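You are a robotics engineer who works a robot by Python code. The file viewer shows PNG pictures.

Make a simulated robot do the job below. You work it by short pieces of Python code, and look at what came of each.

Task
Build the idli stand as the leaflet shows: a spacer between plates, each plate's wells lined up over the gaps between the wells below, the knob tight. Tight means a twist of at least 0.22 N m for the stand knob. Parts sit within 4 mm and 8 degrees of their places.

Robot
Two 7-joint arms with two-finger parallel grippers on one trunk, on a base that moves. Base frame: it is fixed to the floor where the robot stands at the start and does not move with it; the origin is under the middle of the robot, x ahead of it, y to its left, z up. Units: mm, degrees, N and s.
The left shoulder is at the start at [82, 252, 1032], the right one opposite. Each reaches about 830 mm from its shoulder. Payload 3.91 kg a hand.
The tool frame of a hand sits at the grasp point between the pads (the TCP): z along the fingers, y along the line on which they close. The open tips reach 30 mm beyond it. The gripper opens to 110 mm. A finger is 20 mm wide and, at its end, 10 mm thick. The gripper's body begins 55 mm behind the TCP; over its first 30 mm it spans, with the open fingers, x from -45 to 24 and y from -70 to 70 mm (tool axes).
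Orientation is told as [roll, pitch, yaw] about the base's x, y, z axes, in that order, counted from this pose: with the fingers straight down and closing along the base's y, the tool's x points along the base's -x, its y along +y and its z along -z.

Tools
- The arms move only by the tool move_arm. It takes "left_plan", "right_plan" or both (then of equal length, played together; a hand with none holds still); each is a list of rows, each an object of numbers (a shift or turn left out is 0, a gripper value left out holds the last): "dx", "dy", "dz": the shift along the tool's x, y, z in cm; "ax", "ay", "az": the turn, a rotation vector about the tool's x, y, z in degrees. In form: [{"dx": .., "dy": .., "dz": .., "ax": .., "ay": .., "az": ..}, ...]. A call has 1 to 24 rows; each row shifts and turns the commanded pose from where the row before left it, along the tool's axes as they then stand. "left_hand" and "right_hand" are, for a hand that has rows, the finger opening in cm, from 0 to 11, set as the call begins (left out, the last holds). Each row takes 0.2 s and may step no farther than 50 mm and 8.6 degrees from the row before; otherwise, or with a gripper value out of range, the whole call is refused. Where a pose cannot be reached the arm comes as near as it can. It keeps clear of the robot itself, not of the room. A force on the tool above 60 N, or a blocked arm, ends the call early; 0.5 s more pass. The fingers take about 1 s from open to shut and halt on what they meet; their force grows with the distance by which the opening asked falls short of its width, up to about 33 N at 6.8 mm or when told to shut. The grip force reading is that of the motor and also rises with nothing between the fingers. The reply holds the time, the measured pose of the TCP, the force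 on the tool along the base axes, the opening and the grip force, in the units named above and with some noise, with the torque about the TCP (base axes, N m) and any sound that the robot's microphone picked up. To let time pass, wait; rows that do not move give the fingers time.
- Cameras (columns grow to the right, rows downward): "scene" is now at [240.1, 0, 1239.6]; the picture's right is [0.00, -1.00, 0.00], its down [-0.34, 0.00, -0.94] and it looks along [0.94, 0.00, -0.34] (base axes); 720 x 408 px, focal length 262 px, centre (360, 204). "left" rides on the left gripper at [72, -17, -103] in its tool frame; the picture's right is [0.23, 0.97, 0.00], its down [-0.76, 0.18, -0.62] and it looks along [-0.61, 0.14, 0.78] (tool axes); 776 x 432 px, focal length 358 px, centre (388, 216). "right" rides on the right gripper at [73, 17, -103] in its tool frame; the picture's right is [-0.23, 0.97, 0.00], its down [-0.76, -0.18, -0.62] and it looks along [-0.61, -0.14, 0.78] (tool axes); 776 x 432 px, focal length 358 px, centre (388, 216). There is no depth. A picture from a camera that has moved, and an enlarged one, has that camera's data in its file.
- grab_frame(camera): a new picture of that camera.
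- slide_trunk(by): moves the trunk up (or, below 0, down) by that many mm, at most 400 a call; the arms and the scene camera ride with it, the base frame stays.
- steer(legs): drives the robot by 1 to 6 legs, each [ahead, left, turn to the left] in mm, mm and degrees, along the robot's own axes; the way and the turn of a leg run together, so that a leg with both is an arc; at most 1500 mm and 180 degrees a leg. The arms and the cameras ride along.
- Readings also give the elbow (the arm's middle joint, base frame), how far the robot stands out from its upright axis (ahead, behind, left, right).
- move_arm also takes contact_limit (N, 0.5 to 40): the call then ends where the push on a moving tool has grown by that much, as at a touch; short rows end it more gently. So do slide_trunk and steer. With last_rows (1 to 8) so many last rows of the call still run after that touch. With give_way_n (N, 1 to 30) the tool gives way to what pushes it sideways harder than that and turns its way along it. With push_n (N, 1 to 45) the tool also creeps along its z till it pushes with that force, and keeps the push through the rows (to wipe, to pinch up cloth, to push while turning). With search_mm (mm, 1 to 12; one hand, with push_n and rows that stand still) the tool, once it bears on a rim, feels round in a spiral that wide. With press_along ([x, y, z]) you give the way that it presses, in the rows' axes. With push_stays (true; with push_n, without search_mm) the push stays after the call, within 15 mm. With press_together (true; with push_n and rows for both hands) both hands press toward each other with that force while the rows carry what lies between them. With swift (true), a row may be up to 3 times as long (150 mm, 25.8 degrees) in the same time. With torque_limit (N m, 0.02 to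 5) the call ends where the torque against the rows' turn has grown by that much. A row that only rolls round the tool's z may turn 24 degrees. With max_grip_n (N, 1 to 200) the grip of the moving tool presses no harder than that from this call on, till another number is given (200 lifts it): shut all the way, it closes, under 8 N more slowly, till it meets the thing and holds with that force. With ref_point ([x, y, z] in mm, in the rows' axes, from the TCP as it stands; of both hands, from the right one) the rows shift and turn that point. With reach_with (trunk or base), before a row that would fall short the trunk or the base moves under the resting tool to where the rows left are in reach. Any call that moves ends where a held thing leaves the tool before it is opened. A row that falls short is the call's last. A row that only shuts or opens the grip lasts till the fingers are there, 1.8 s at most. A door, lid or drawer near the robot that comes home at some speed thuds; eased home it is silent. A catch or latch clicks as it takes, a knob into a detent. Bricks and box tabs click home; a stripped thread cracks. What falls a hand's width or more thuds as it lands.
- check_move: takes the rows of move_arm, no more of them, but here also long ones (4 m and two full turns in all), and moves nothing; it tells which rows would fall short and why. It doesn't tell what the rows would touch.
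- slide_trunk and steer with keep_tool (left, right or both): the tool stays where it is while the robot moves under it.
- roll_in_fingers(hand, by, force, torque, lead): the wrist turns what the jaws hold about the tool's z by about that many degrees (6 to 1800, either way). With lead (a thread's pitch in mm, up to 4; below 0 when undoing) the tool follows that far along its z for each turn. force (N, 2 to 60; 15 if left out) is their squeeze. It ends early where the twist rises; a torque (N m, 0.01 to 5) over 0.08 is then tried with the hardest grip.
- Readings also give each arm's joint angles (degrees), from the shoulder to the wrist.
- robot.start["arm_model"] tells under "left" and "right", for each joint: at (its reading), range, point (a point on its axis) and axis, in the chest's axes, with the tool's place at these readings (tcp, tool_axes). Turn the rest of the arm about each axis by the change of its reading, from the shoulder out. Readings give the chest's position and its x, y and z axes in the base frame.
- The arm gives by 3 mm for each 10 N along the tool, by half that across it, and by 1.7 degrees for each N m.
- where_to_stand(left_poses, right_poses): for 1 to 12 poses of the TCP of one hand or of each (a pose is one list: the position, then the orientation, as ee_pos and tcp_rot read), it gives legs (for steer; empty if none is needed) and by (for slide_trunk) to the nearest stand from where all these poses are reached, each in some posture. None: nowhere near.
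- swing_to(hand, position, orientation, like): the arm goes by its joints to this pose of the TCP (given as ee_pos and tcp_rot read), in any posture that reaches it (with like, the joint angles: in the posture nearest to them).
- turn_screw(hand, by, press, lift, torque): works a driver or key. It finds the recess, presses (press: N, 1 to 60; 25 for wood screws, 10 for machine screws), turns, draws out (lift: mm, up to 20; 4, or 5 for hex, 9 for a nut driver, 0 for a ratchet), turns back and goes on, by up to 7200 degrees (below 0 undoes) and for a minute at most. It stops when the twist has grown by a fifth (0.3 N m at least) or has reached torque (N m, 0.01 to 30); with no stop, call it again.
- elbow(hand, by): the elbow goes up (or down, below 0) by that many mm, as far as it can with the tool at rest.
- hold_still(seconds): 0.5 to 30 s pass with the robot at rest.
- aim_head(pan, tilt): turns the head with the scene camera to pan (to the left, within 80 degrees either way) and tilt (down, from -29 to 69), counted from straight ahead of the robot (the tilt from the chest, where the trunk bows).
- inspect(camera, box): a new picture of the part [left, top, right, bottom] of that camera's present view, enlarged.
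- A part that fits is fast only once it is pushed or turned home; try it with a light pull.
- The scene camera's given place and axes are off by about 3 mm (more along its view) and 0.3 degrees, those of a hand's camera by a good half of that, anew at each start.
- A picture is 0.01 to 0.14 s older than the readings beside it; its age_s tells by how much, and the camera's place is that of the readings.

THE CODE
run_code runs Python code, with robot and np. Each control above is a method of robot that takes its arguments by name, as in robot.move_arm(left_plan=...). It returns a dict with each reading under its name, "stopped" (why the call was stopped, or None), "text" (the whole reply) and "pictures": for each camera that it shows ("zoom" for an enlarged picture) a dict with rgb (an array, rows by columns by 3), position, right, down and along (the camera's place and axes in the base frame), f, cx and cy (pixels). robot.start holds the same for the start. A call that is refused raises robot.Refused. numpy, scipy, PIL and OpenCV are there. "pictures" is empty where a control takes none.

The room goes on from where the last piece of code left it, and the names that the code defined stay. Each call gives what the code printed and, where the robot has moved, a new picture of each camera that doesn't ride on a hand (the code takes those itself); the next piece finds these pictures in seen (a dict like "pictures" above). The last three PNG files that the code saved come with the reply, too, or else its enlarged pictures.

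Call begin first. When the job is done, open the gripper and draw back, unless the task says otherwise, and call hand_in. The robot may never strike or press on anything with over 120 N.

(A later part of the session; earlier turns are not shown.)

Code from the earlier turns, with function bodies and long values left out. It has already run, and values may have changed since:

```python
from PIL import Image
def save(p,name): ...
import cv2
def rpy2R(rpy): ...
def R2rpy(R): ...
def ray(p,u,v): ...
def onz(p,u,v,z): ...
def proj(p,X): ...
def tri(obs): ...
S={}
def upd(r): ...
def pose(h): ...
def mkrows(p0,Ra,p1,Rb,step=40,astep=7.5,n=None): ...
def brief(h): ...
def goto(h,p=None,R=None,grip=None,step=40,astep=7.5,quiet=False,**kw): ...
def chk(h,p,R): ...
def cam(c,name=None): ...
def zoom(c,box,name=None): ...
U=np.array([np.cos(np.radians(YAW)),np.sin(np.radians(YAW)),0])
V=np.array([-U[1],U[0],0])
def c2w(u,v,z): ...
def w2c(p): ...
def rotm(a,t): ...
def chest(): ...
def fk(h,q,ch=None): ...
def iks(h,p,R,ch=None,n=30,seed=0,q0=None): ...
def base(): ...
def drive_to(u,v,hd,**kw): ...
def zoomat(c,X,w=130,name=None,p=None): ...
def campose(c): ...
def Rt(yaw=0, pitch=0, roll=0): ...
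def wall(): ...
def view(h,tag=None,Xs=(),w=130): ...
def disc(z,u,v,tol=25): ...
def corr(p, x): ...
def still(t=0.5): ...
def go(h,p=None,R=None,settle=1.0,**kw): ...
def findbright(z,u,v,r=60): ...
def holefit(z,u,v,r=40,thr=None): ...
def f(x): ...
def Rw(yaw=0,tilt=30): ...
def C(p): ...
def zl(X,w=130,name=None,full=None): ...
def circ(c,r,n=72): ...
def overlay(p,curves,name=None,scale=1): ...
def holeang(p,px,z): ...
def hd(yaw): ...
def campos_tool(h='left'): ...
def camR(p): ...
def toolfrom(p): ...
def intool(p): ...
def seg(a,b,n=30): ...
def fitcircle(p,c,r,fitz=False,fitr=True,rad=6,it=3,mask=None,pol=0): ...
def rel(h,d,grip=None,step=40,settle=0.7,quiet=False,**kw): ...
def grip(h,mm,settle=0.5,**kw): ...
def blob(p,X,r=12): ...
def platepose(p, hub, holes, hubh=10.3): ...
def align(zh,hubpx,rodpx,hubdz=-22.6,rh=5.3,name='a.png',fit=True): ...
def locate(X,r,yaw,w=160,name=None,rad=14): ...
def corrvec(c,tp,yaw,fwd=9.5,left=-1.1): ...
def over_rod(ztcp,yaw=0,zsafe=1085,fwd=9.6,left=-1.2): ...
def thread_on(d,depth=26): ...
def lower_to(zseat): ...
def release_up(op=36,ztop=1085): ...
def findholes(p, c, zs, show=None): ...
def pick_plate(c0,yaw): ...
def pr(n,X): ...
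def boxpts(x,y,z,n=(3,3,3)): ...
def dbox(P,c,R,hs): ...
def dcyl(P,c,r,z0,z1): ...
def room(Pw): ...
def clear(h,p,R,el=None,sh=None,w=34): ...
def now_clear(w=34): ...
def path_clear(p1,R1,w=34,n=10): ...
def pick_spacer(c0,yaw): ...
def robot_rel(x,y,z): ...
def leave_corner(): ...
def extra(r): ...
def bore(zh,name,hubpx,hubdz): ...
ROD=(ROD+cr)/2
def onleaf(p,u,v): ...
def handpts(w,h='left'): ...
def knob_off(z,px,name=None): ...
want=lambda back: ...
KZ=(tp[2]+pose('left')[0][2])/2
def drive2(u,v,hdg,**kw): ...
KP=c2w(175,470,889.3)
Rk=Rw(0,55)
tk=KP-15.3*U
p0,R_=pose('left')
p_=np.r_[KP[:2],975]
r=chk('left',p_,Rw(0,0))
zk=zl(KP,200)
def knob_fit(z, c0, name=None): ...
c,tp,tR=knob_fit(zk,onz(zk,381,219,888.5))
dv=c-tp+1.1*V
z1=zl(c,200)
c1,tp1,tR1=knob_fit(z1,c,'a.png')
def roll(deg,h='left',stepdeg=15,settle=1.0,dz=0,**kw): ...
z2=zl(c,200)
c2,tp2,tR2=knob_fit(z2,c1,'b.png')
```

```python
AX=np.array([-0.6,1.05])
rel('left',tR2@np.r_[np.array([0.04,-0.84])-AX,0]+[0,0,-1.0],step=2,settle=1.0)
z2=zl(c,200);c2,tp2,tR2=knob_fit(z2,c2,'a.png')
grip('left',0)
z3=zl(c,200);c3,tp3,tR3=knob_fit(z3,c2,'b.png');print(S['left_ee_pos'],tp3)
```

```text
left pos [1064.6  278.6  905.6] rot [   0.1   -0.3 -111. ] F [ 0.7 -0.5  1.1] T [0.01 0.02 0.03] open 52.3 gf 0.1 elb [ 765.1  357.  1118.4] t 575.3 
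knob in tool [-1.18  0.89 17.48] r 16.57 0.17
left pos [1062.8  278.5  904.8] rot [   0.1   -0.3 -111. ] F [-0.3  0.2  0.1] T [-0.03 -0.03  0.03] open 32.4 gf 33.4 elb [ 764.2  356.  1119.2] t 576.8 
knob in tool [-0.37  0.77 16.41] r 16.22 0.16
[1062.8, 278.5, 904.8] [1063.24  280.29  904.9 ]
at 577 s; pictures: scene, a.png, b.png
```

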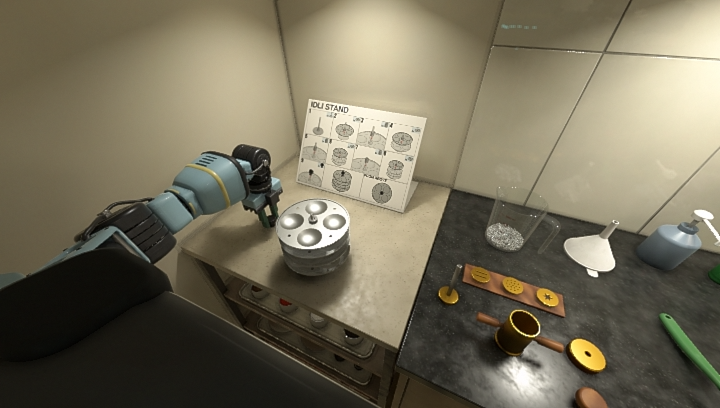

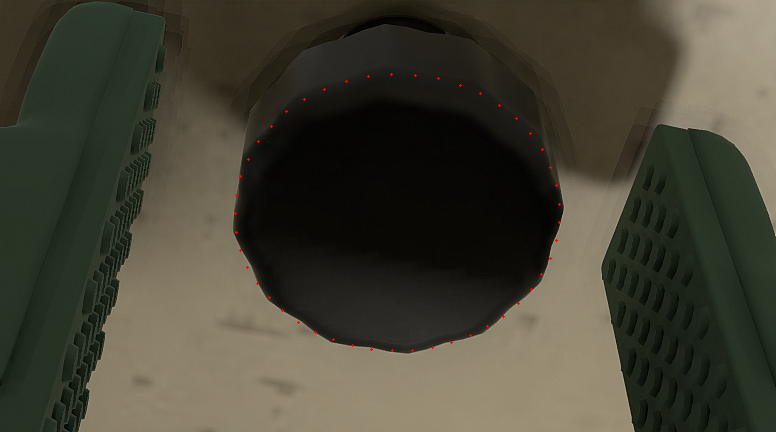

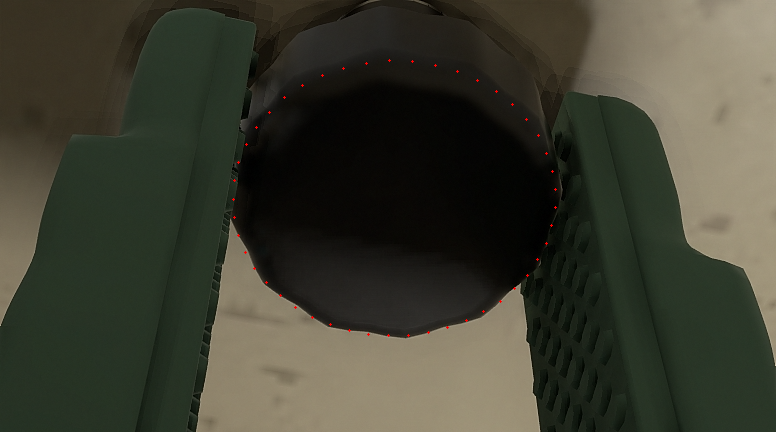

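```python
KB=44.4
rel('left',[0,0,60],step=12,settle=0,contact_limit=6)
rel('left',[0,0,140],step=25,settle=0)
go('left',np.r_[ROD[:2],1105],Rw(90,0),step=20,settle=0.5);now_clear(32)
go('left',np.r_[ROD[:2],1090],Rw(90,0),step=8);print(S['left_joint angles'])
full=C(cam('left','a.png'));z1=zl(ROD,130,'b.png');zoomat('scene',ROD+[0,0,20],120,'c.png')
```

```text
left pos [1062.7  278.9  964.2] rot [   0.2   -0.3 -111. ] F [-0.8  0.7 -1.4] T [-0.01  0.01 -0.02] open 32.4 gf 33.0 elb [ 766.6  365.2 1137.1] t 579.6 
left pos [1060.8  277.6 1102.6] rot [   0.1   -0.2 -111. ] F [-0.2 -0.4  0.1] T [0.   0.01 0.02] open 32.4 gf 33.0 elb [ 781.8  371.5 1200.3] t 581.3 
left pos [ 961.4  112.5 1104.9] rot [   0.1    0.  -110.6] F [ 0.  -0.3 -1. ] T [-0.01  0.   -0.01] open 32.4 gf 33.0 elb [ 787.8  357.6 1217. ] t 584.2 
  clear [(36.7, 'fing-rod'), (74.9, 'fing-stack'), (119.9, 'body-rod'), (125.3, 'elb-leftwall')] q [ 93.  54. -68.  95. -94. 105. 130.]
left pos [ 960.9  114.3 1089.6] rot [   0.1    0.  -110.6] F [-0.9  0.4 -0.2] T [-0.04  0.   -0.02] open 32.4 gf 33.2 elb [ 787.7  359.9 1214.3] t 585.9 
[91.6, 54.5, -68.9, 95.6, -94.9, 103.1, 129.7]
at 586 s; pictures: scene, a.png, b.png, c.png
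```

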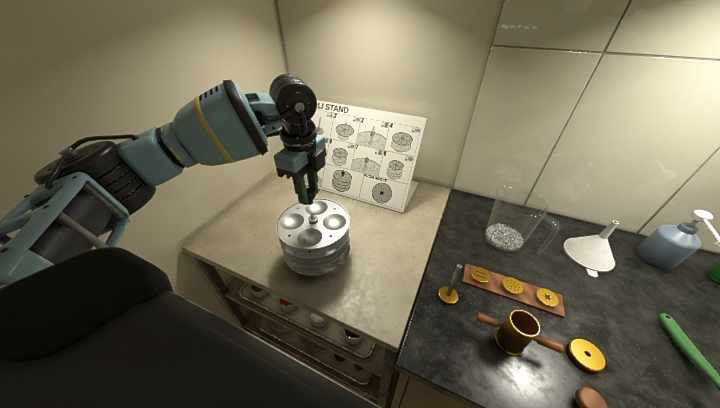

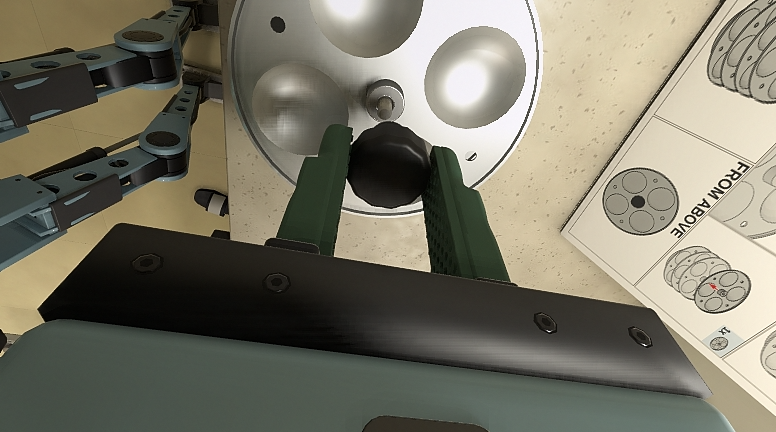

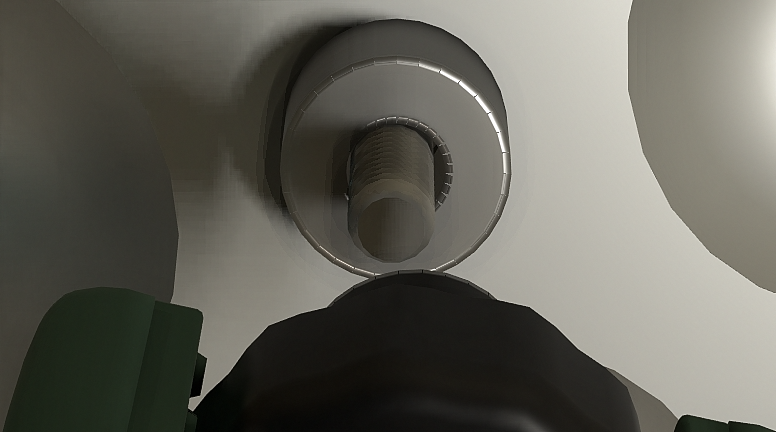

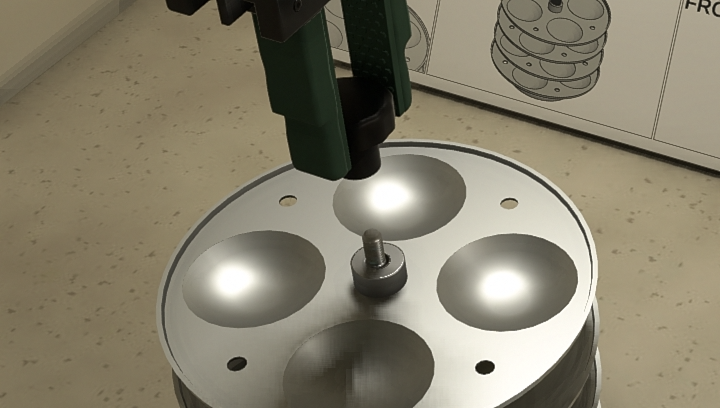

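```python
def rod_in_tool(z,px,name=None,fit=True):
    c=onz(z,*px,ROD[2]);r=2.94
    if fit: c,r,e=fitcircle(z,c,2.94,rad=4)
    tp,tR=toolfrom(z);p=tR.T@(c-tp);print('rod in tool',p.round(2),'r',round(r,2),'rel axis',(p[:2]-AX).round(2),'world offset U,V',(np.array([U,V])@(tR@np.r_[p[:2]-AX,0])).round(2))
    q=dict(z);q['rgb']=np.clip(255*(np.asarray(z['rgb'])/255.)**0.6,0,255)
    if name: overlay(q,[circ(c,r,24)],name,scale=1.5)
    return p,tR
p1_,R1_=rod_in_tool(z1,(391,229),'a.png')
roll(90,stepdeg=10)
z2=zl(ROD,130);p2_,R2_=rod_in_tool(z2,proj(z2,ROD),'b.png',fit=False)
zoomat('scene',ROD+[0,0,20],120,'c.png')
```

```text
rod in tool [-2.57 -0.25 80.38] r 3.15 rel axis [-1.97 -1.3 ] world offset U,V [-1.29 -1.98]
left pos [ 960.9  113.9 1089.7] rot [ -0.1  -0.2 159.5] F [-0.5 -0.2 -0.3] T [ 0.02  0.01 -0.02] open 32.4 gf 32.9 elb [ 787.6  358.6 1217.5] t 589.1 
  q [93.2, 54.7, -71.0, 95.6, -94.1, 102.3, 39.9]
rod in tool [-0.83  2.79 79.45] r 2.94 rel axis [-0.23  1.74] world offset U,V [-0.23 -1.74]
at 589 s; pictures: scene, a.png, b.png, c.png
```

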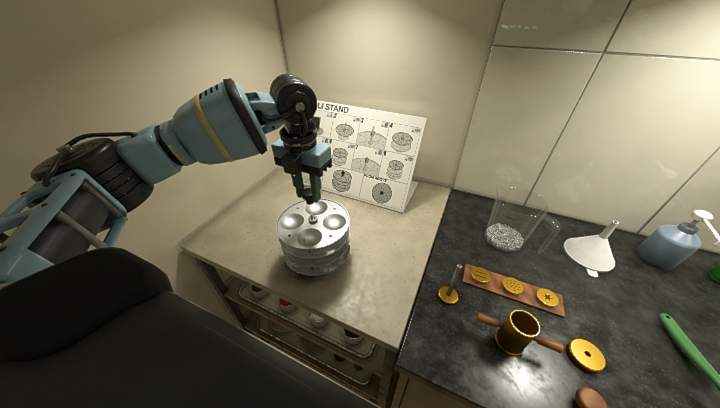

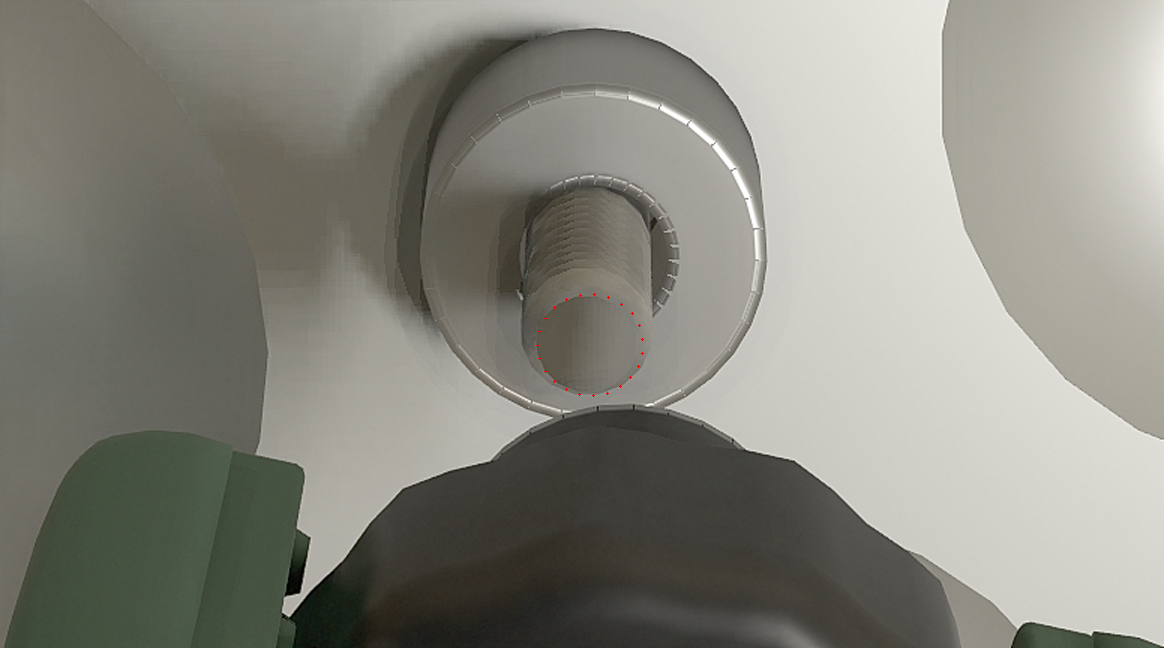

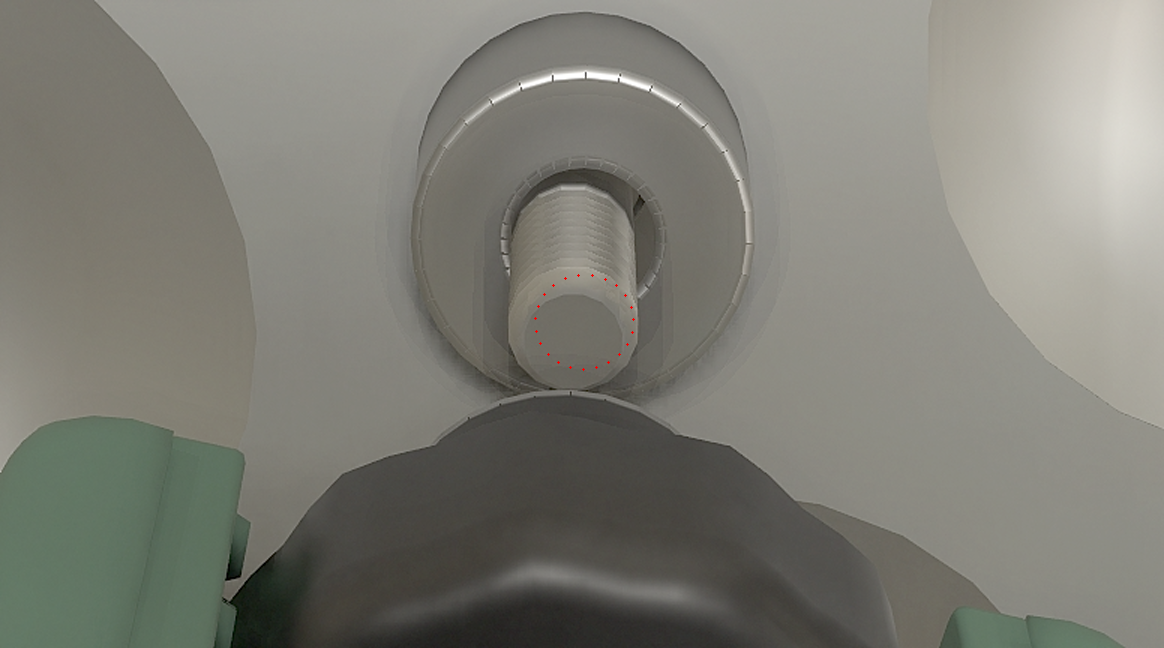

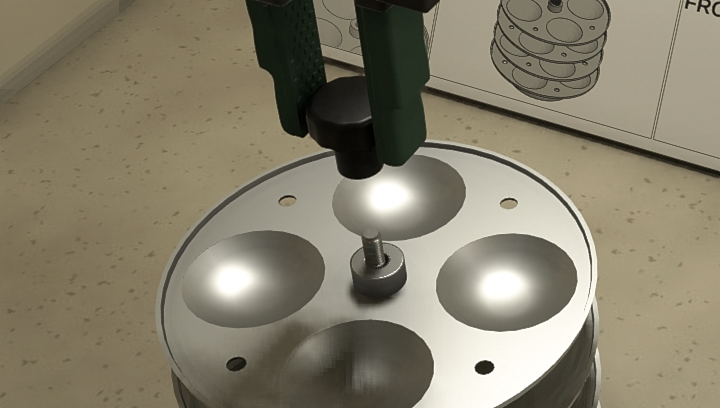

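```python
p2_,R2_=rod_in_tool(z2,(382,228),fit=False)
w1=R1_@np.r_[p1_[:2]-AX,0];w2=R2_@np.r_[p2_[:2]-AX,0];dv=(w1+w2)/2;dv[2]=0;print(dv@U,dv@V)
# reference: hub top circle relative to the rod (the plate does not move)
tp,tR=toolfrom(z2);ch,rh,e=fitcircle(z2,onz(z2,389,154,ROD[2]-14),10.9,rad=5);cr=onz(z2,382,228,ROD[2]);HUB2ROD=cr-ch;print(HUB2ROD,rh,e)
rel('left',dv+[0,0,-28],step=4,settle=1.0,contact_limit=3)
z3=zl(ROD-[0,0,14],130,'a.png');zs=zoomat('scene',ROD+[0,0,8],120)
Image.fromarray(np.asarray(zs['rgb'])[120:300,260:460]).resize((1000,900),Image.BICUBIC).save('b.png')
```

```text
rod in tool [-2.18  2.41 79.45] r 2.94 rel axis [-1.58  1.36] world offset U,V [-1.58 -1.37]
-1.4343221260037429 -1.6708166472193597
[-0.68  0.53 14.  ] 10.582379640093803 0.07432398206765711
left pos [ 961.2  113.2 1064. ] rot [ -0.1  -0.2 159.5] F [-0.1  0.3 -0.4] T [-0.03  0.    0.02] open 32.4 gf 32.8 elb [ 784.5  362.  1208.9] t 592.1
at 592 s; pictures: scene, a.png, b.png
```

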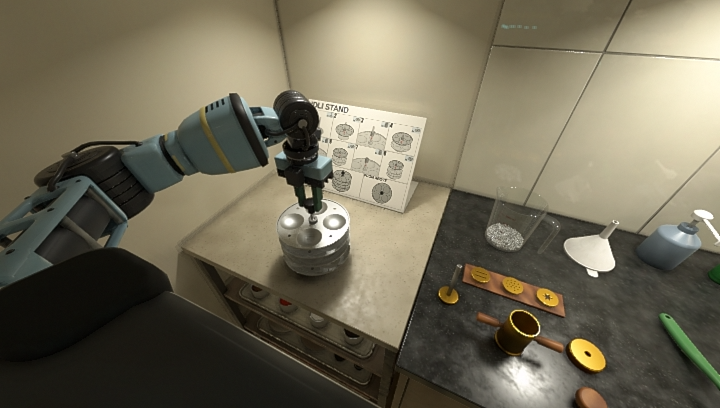

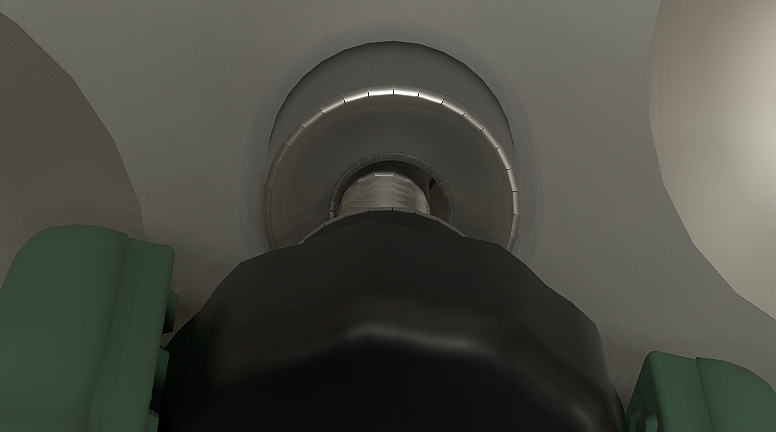

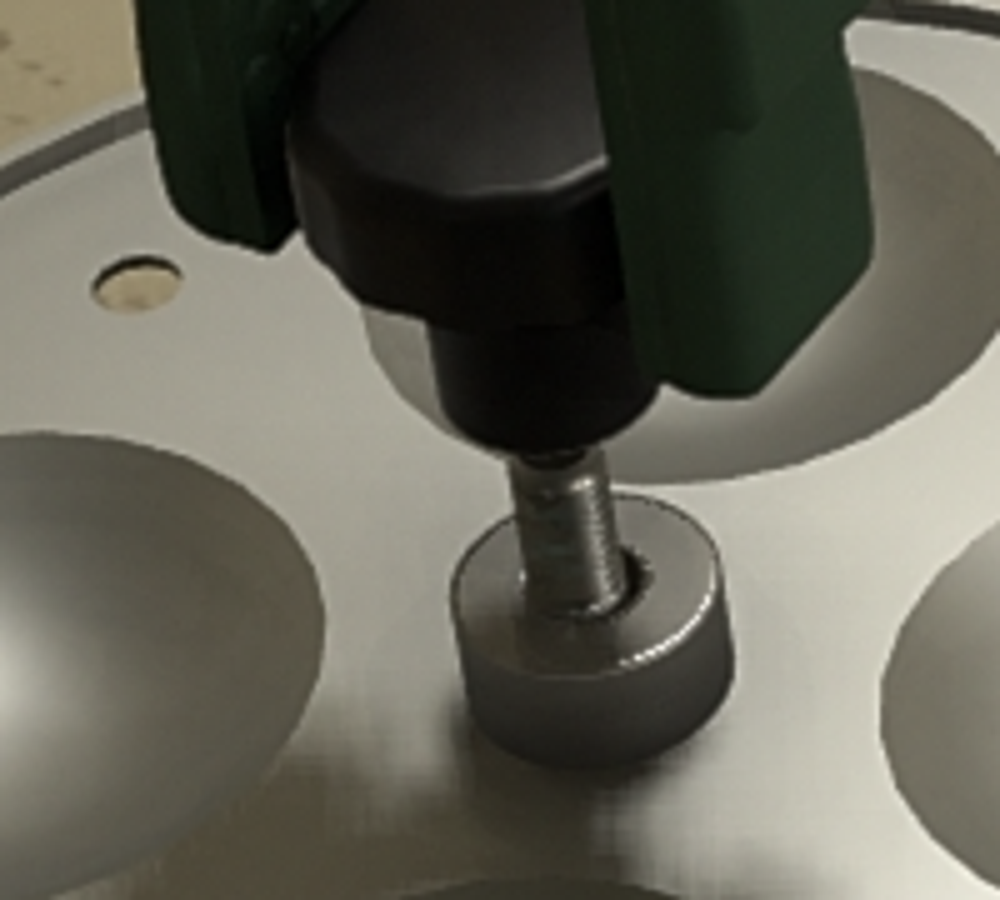

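```python
tp,tR=toolfrom(z3);cd=np.arctan2(*(np.array(z3['position'])-ROD)[[1,0]])
m=lambda t:np.abs((t-cd+np.pi)%(2*np.pi)-np.pi)<np.radians(105)
ch,rh,e=fitcircle(z3,onz(z3,390,208,ROD[2]-14),10.7,rad=6,mask=m);print(rh,e)
p=tR.T@(ch+HUB2ROD-tp);print('rod in tool',p,'rel axis',p[:2]-AX)
overlay(z3,[circ(ch,rh,48),circ(tp+tR@np.r_[AX,KB],9,48)],'a.png')
```

```text
10.589479647844591 0.06763030151696636
rod in tool [-1.18  1.07 51.92] rel axis [-0.58  0.02]
at 592 s; pictures: a.png
```

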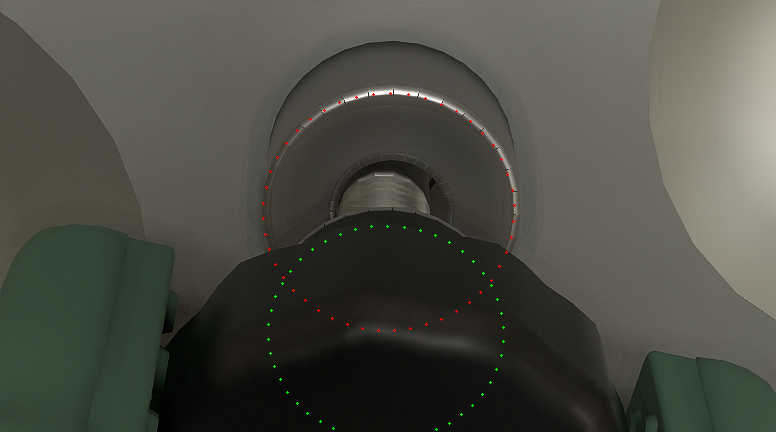

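```python
rel('left',-0.8*tR[:,0]+[0,0,-3],step=2,settle=0.5,contact_limit=3)
r=rel('left',[0,0,-14],step=0.7,settle=1.0,contact_limit=3)
def sideview(name='b.png'):
    zs=zoomat('scene',ROD+[0,0,8],120)
    Image.fromarray(np.asarray(zs['rgb'])[120:300,260:460]).resize((800,720),Image.BICUBIC).save(name);return zs
sideview();z3=zl(ROD-[0,0,14],130,'a.png');print(toolfrom(z3)[0])
```

```text
left pos [ 959.8  113.9 1060.2] rot [ -0.1  -0.2 159.5] F [0.3 0.2 0.3] T [ 0.01  0.   -0.02] open 32.4 gf 32.9 elb [ 784.9  362.5 1204.8] t 593.3 
  >> stopped in row 20 (left hand): the force on the tool changed by as much as was asked; the commanded pose now lies on the row's line, as far along as the tool got
  at stop: pos [958.6, 114.0, 1047.3] F [0.4, -0.1, 0.0]
left pos [ 958.6  114.  1047.3] rot [ -0.1  -0.2 159.5] F [1.  0.  0.4] T [-0.02  0.01  0.02] open 32.4 gf 33.0 elb [ 785.3  363.6 1200.7] t 598.8 STOP:stopped in row 20 (left hand): the force on the tool changed by as much as was asked; the commanded pose now lies on the row's line, as far along as the tool got
[ 960.38  114.81 1046.61]
at 599 s; pictures: scene, b.png, a.png
```

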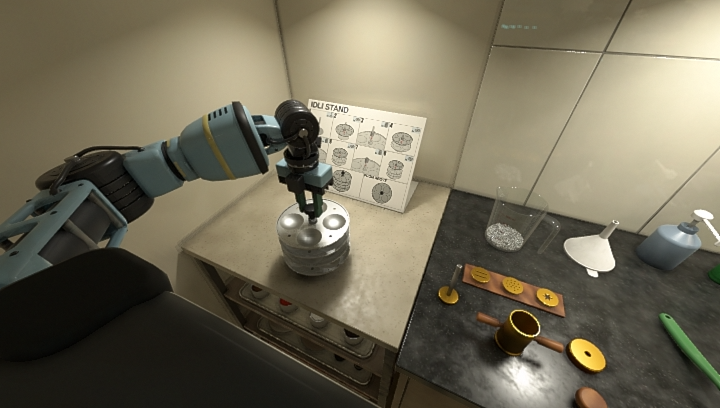

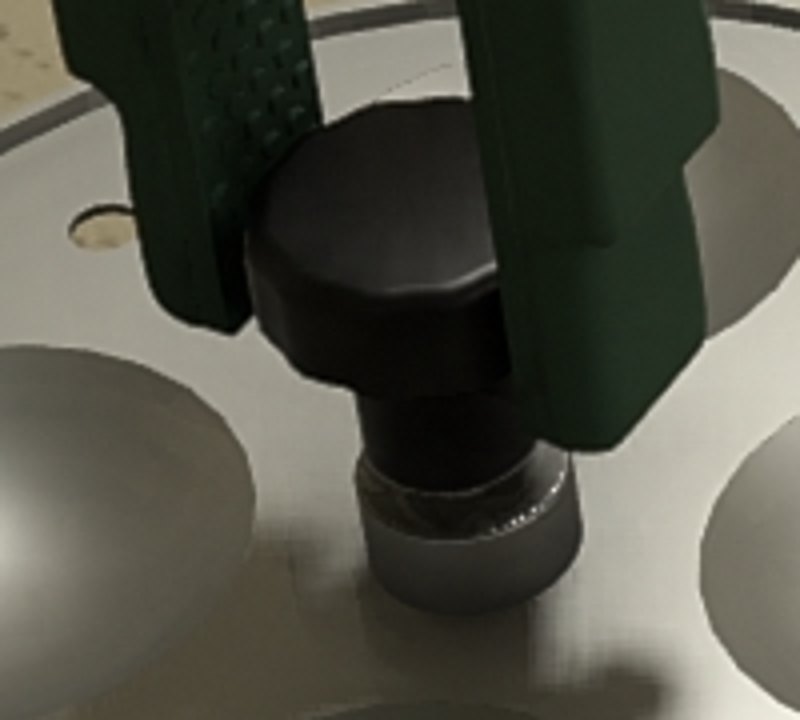

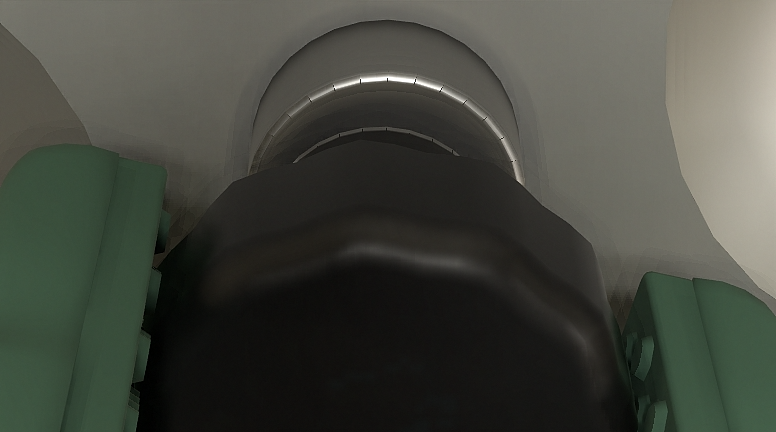

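```python
zs0=sideview('c.png')
r=roll(190,stepdeg=10,push_n=3,torque_limit=0.12);print(r['text'].split('\n')[-3:])
sideview();full=C(cam('left','a.png'));print(toolfrom(full)[0],findholes(full,ROD,986.5))
```

```text
left pos [ 959.7  112.4 1046.4] rot [  0.   -0.2 -30.6] F [ 3.4 -1.4  2.5] T [-0.25  0.04  0.02] open 32.4 gf 33.0 elb [ 782.4  364.2 1205.1] t 604.0 
  q [89.8, 55.6, -74.0, 96.6, -96.2, 96.4, -150.1]
['chest axes: [[0.9138, -0.3482, -0.2091], [0.3561, 0.9345, 0.0], [0.1954, -0.0745, 0.9779]]', 'head pan, tilt: [25.1, 40.0]', 'stops so far: 1']
[ 960.97  112.78 1046.09] -20.5
at 604 s; pictures: scene, c.png, b.png, a.png
```

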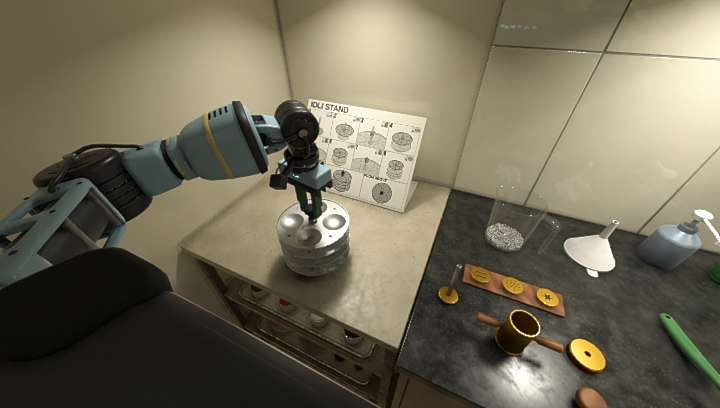

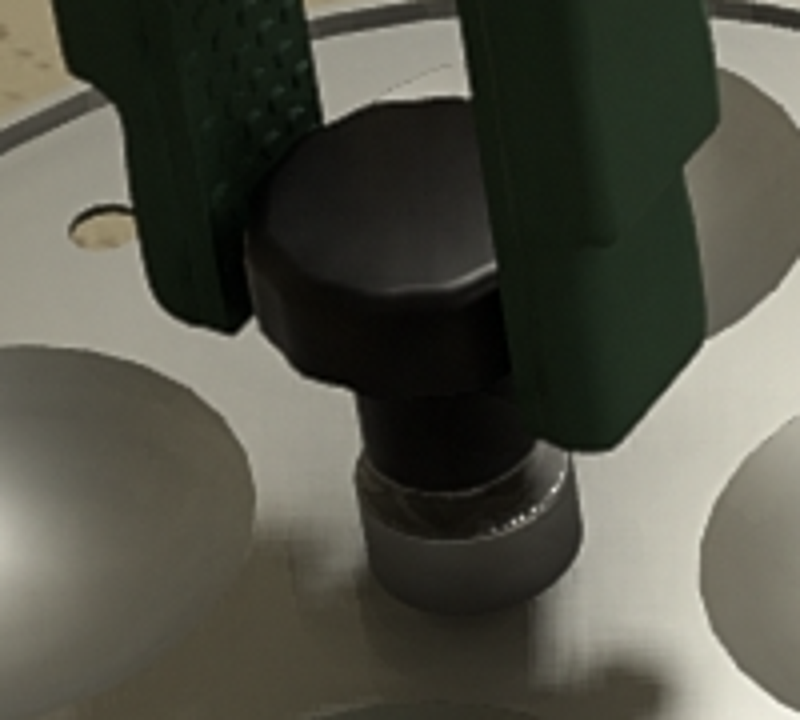

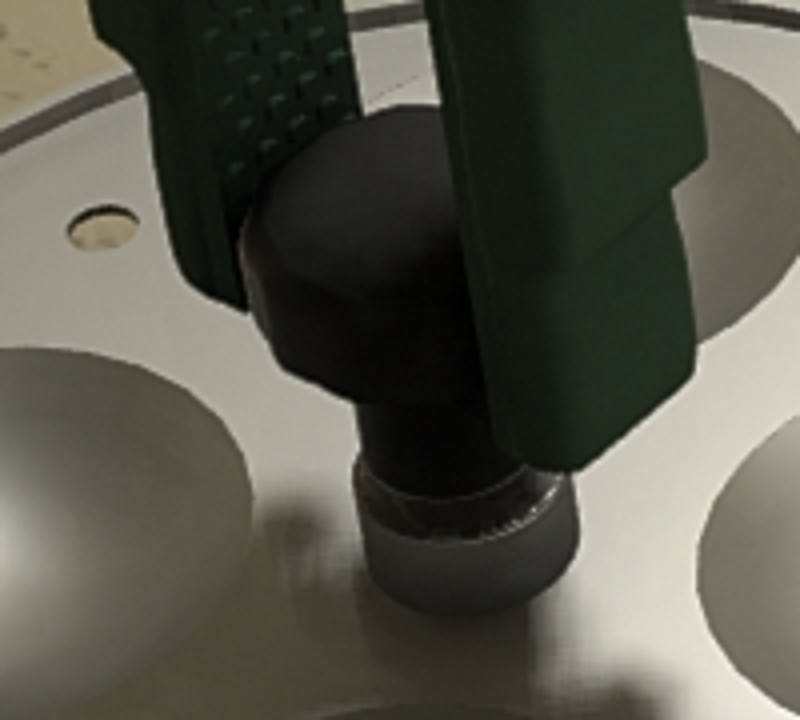

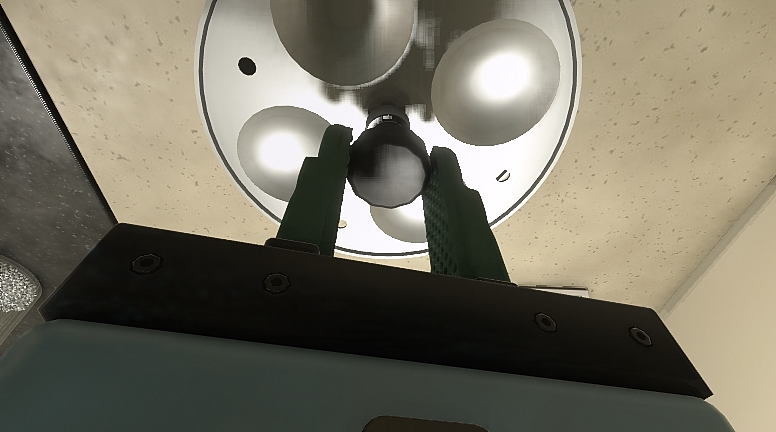

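```python
grip('left',44)
sideview('c.png')
roll(-100,stepdeg=15)
KT=ROD+[0,0,1046-16.4-ROD[2]]
za=zl(KT,200);ca,tpa,tRa=knob_fit(za,KT,'a.png')
roll(-90,stepdeg=15)
zb=zl(KT,200);cb,tpb,tRb=knob_fit(zb,KT,'b.png')
pa=tRa.T@(ca-tpa);pb=tRb.T@(cb-tpb)
wa=tRa@np.r_[pa[:2]-AX,0];wb=tRb@np.r_[pb[:2]-AX,0];print(wa,wb)
```

```text
left pos [ 959.7  112.5 1046.5] rot [ -0.1  -0.2 -30.7] F [ 0.  -0.8 -0.2] T [0.   0.   0.04] open 44.3 gf 0.0 elb [ 782.9  368.4 1206.1] t 605.5 
left pos [ 958.6  112.9 1046.4] rot [ 0.  -0.3 69.4] F [ 0.7 -0.2 -0.1] T [ 0.03 -0.02 -0.01] open 44.3 gf 0.0 elb [ 783.9  367.8 1197.4] t 608.3 
  q [87.8, 55.3, -71.2, 96.9, -97.4, 98.0, -50.1]
knob in tool [-0.91 -0.1  16.29] r 16.51 0.15
left pos [ 960.   113.1 1045.5] rot [  0.2   0.  159.4] F [ 0.3 -2.  -0.4] T [0.02 0.01 0.02] open 44.3 gf 0.1 elb [ 780.5  363.4 1190.3] t 610.8 
  q [84.5, 54.6, -66.5, 96.6, -99.0, 100.0, 39.4]
knob in tool [-0.16  0.93 15.67] r 16.35 0.14
[ 1.19 -0.12  0.  ] [ 0.45 -0.04 -0.  ]
at 611 s; pictures: scene, c.png, a.png, b.png
```

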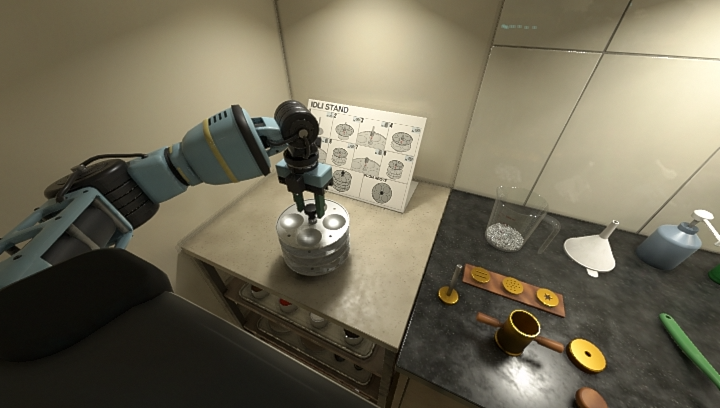

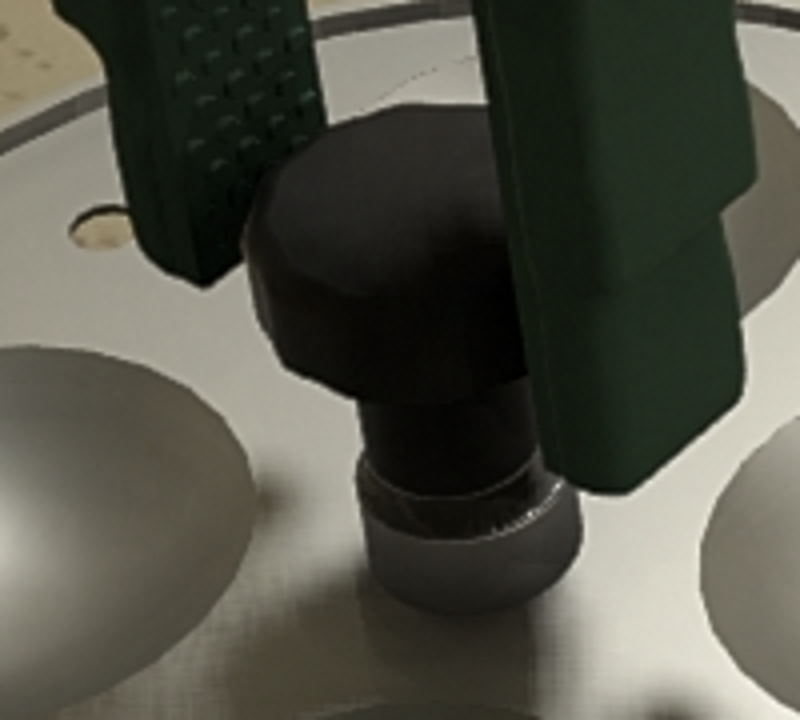

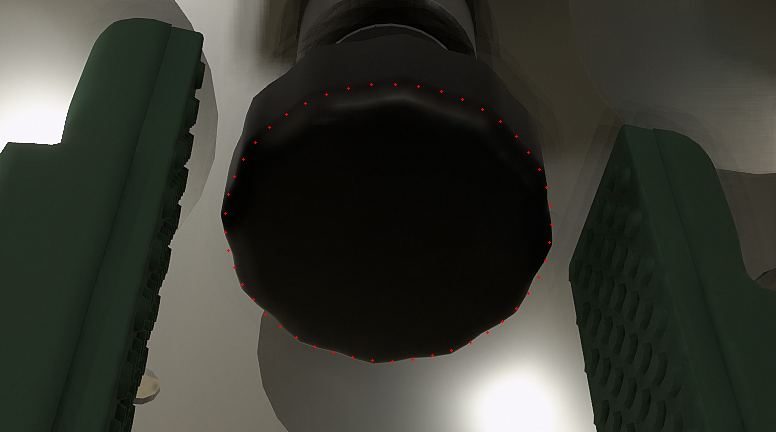

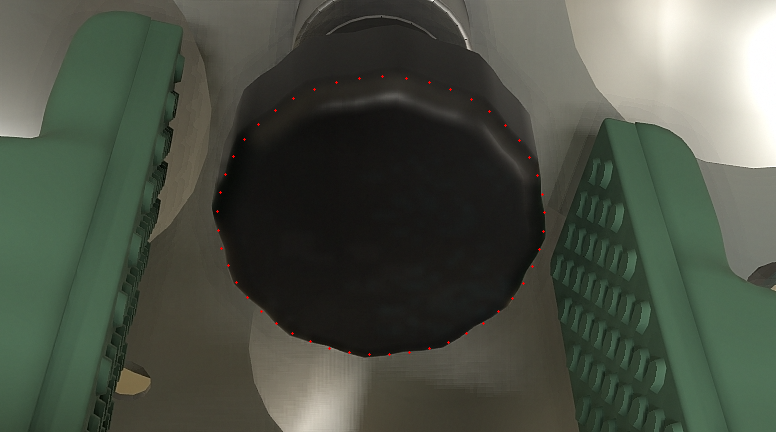

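```python
rel('left',[0.8,-0.1,0],step=2,settle=0.5,grip=40)
r=upd(robot.roll_in_fingers(hand='left',by=720,force=10,lead=1.25));extra(r);still(1);brief('left');print(S['left_joint angles'])
sideview('b.png');zoomat('scene',ROD-[0,0,70],150,'c.png');full=C(cam('left','a.png'));print(toolfrom(full)[0],findholes(full,ROD,986.5))
```

```text
left pos [ 959.5  113.6 1045. ] rot [  0.2   0.  159.4] F [ 0.6 -0.5 -0.7] T [-0.01 -0.01  0.  ] open 40.1 gf 0.0 elb [ 786.5  361.5 1187.9] t 611.9 
  >> fingers rolled: 720.0
  >> strokes: 5
left pos [ 958.9  112.5 1043.4] rot [  0.1   0.  -20.8] F [-1.2 -0.1 -0.1] T [-0.02 -0.01 -0.02] open 51.0 gf 0.1 elb [ 781.7  362.9 1181.7] t 652.3 
[82.7, 54.0, -64.4, 96.5, -100.3, 100.9, -141.0]
[ 960.8   112.68 1042.62] -20.5
at 652 s; pictures: scene, b.png, c.png, a.png
```

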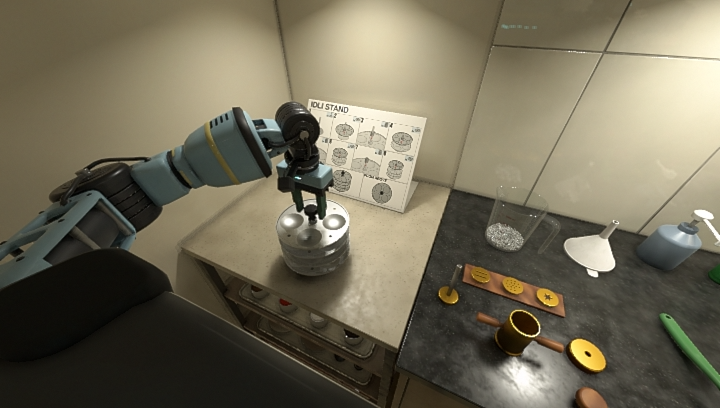

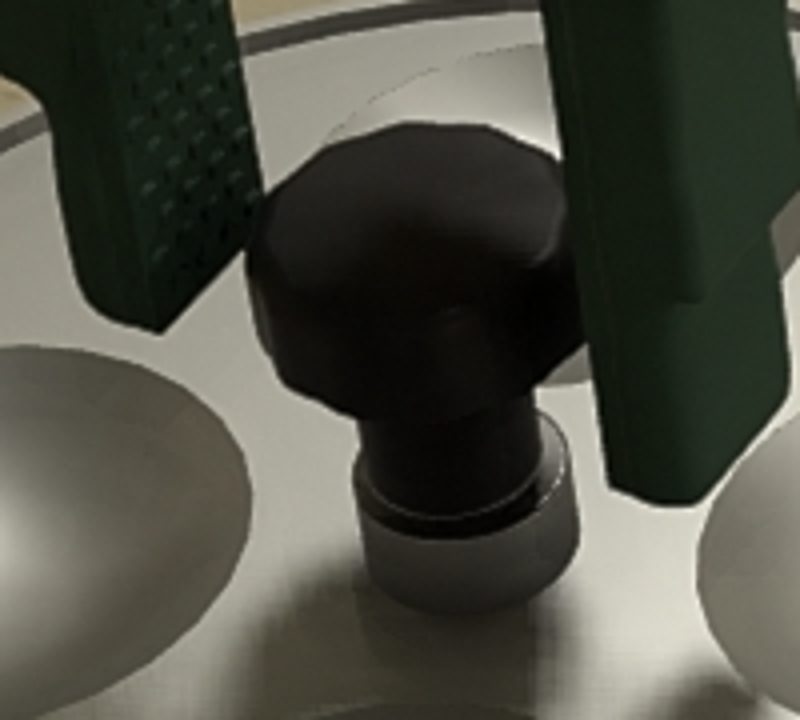

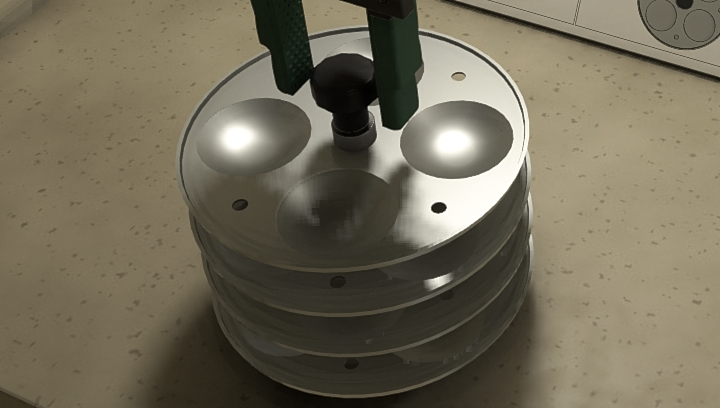

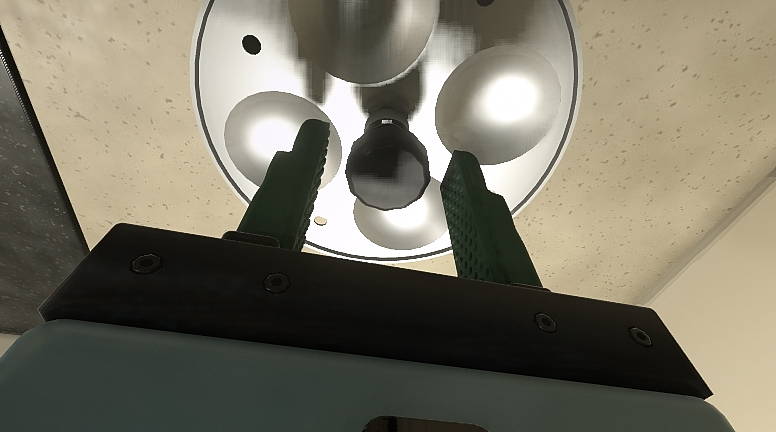

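```python
roll(-280,stepdeg=20,settle=0.5)
grip('left',0,max_grip_n=200)
r=roll(144,stepdeg=6,dz=0.5,torque_limit=0.1)
sideview('b.png');zoomat('scene',ROD-[0,0,70],150,'c.png');full=C(cam('left'));print(toolfrom(full)[0],findholes(full,ROD,986.5))
```

```text
left pos [ 960.8  112.8 1042.7] rot [  -0.2    0.3 -100.8] F [ 0.5 -0.2  0.1] T [-0.02  0.02 -0.02] open 51.0 gf 0.0 elb [ 778.3  354.4 1169.1] t 656.0 
  q [78.8, 52.8, -59.0, 96.3, -102.8, 103.5, 138.2]
left pos [ 960.2  113.6 1042.8] rot [  -0.2    0.3 -100.9] F [-0.7  0.5 -0.2] T [ 0.02 -0.03 -0.04] open 32.0 gf 33.2 elb [ 778.3  354.4 1169.1] t 657.3 
left pos [ 960.1  113.1 1042.3] rot [ -0.1   0.  114.9] F [-1.2 -1.7  0.8] T [-0.04 -0.04  0.03] open 32.0 gf 33.1 elb [ 779.   361.5 1181.7] t 663.5 
  q [82.7, 54.2, -64.8, 96.7, -100.3, 100.3, -5.3]
[ 960.33  115.92 1041.73] -20.75
at 664 s; pictures: scene, b.png, c.png
```

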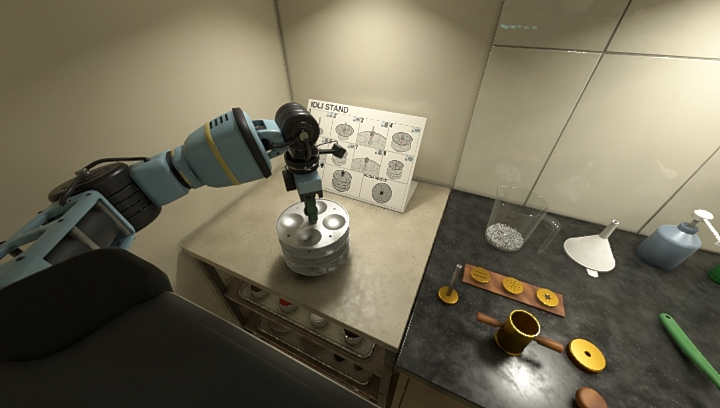

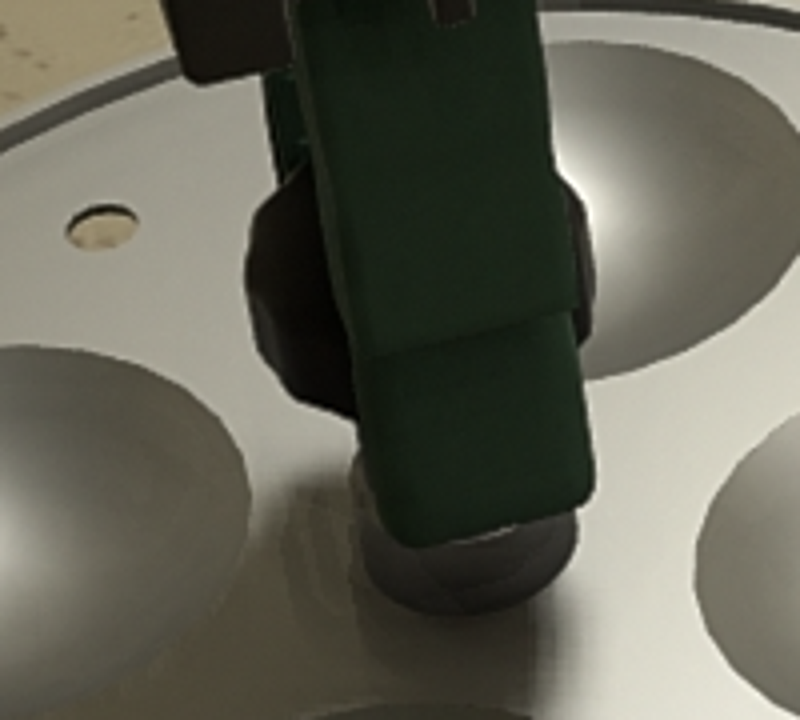

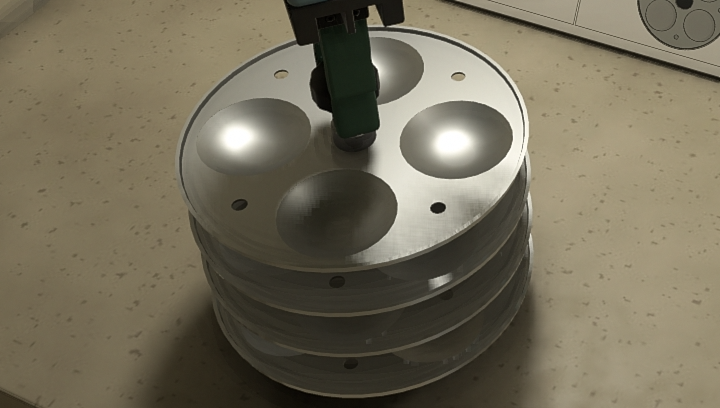

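```python
SB=None
def topangle():
    z=zoomat('scene',ROD-[0,0,70],150)
    g=cv2.GaussianBlur(cv2.cvtColor(np.asarray(z['rgb']).astype(np.uint8),cv2.COLOR_RGB2GRAY).astype(np.float32),(0,0),1.0)
    global SC
    return findholes(z,SC,SC[2]),z
z=zoomat('scene',ROD-[0,0,70],150)
SC,a0,rr=holeang(z,[(239,204.5),(438,208),(458,76.5),(281,74)],987);print(SC,a0,rr,topangle()[0])
def creep(n,deg=20,lim=0.1,tz_stop=0.07,**kw):
    a_start=topangle()[0]
    for i in range(n):
        if S['left_joint angles'][6]-deg<-165: print('wrist end');break
        k=int(np.ceil(deg/4))
        r=upd(robot.move_arm(left_plan=[dict(az=deg/k,dz=1.3*deg/360/k/10)]*k,torque_limit=lim,**kw));extra(r);st=r['stopped']
        T=[];F=[]
        for j in range(3): still(0.5);T.append(S['left_wrist_torque']);F.append(S['left_ft_force'])
        a,z=topangle();T=np.mean(T,0);print(i,'q7',S['left_joint angles'][6],'yaw',S['left_tcp_rot'][2],'T',T.round(3).tolist(),'F',np.mean(F,0).round(1),'top',a)
        if st or abs(T[2])>tz_stop or abs(a-a_start)>1.5: break
    save(z,'c.png')
creep(7)
```

```text
[963.27 111.16 987.  ] -21.517515939765342 [68.3  68.12 68.27 67.94] -21.5
0 q7 -24.5 yaw 95.4 T [0.007, -0.003, 0.003] F [-0.9  0.2 -0.1] top -22.0
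1 q7 -44.5 yaw 75.2 T [0.01, -0.003, -0.01] F [-0.8  0.  -0.1] top -22.0
2 q7 -64.8 yaw 55.1 T [0.067, 0.013, 0.01] F [-0.4  2.   0.2] top -25.25
at 672 s; pictures: scene, c.png
```

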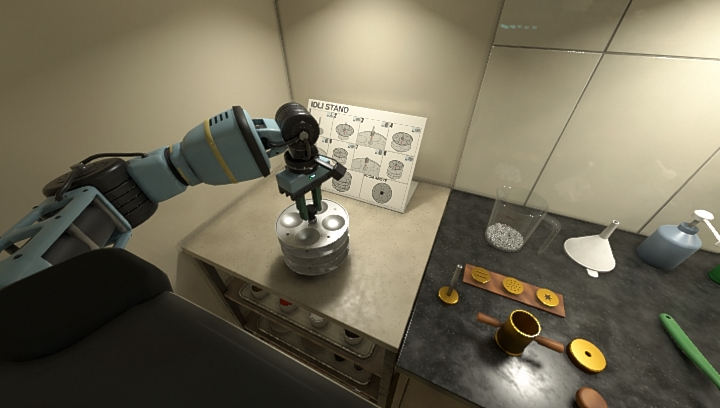

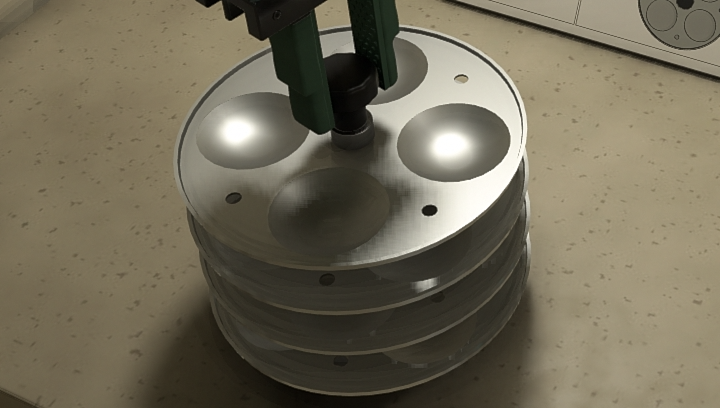

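```python
def tighten(n,deg=6,push=15,lim=0.33):
    for i in range(n):
        k=int(np.ceil(deg/1.5))
        r=upd(robot.move_arm(left_plan=[dict(az=0)]*3+[dict(az=deg/k)]*k,torque_limit=lim,push_n=push,push_stays=True));extra(r);st=r['stopped']
        print('   end of move T',r['left_wrist_torque'],'F',r['left_ft_force'])
        T=[];F=[]
        for j in range(2): still(0.5);T.append(S['left_wrist_torque']);F.append(S['left_ft_force'])
        a,z=topangle();T=np.mean(T,0);print(i,'z',S['left_ee_pos'][2],'q7',S['left_joint angles'][6],'yaw',S['left_tcp_rot'][2],'T',T.round(3).tolist(),'F',np.mean(F,0).round(1),'top',a,'open',S['left_opening'])
        if st or abs(T[2])>lim: break
    save(z,'c.png')
tighten(2)
cam('left','a.png')
```

```text
end of move T [0.13, -0.07, 0.02] F [-3.3, 5.2, 14.5]
0 z 1041.5 q7 -70.8 yaw 49.5 T [0.13, 0.005, 0.075] F [-2.8  4.5 13.8] top -25.5 open 32.0
   end of move T [0.13, 0.16, 0.02] F [-2.8, 4.7, 15.3]
1 z 1041.4 q7 -76.9 yaw 43.3 T [0.12, 0.02, 0.02] F [-2.4  4.8 14.9] top -25.25 open 32.0
at 677 s; pictures: scene, c.png, a.png
```

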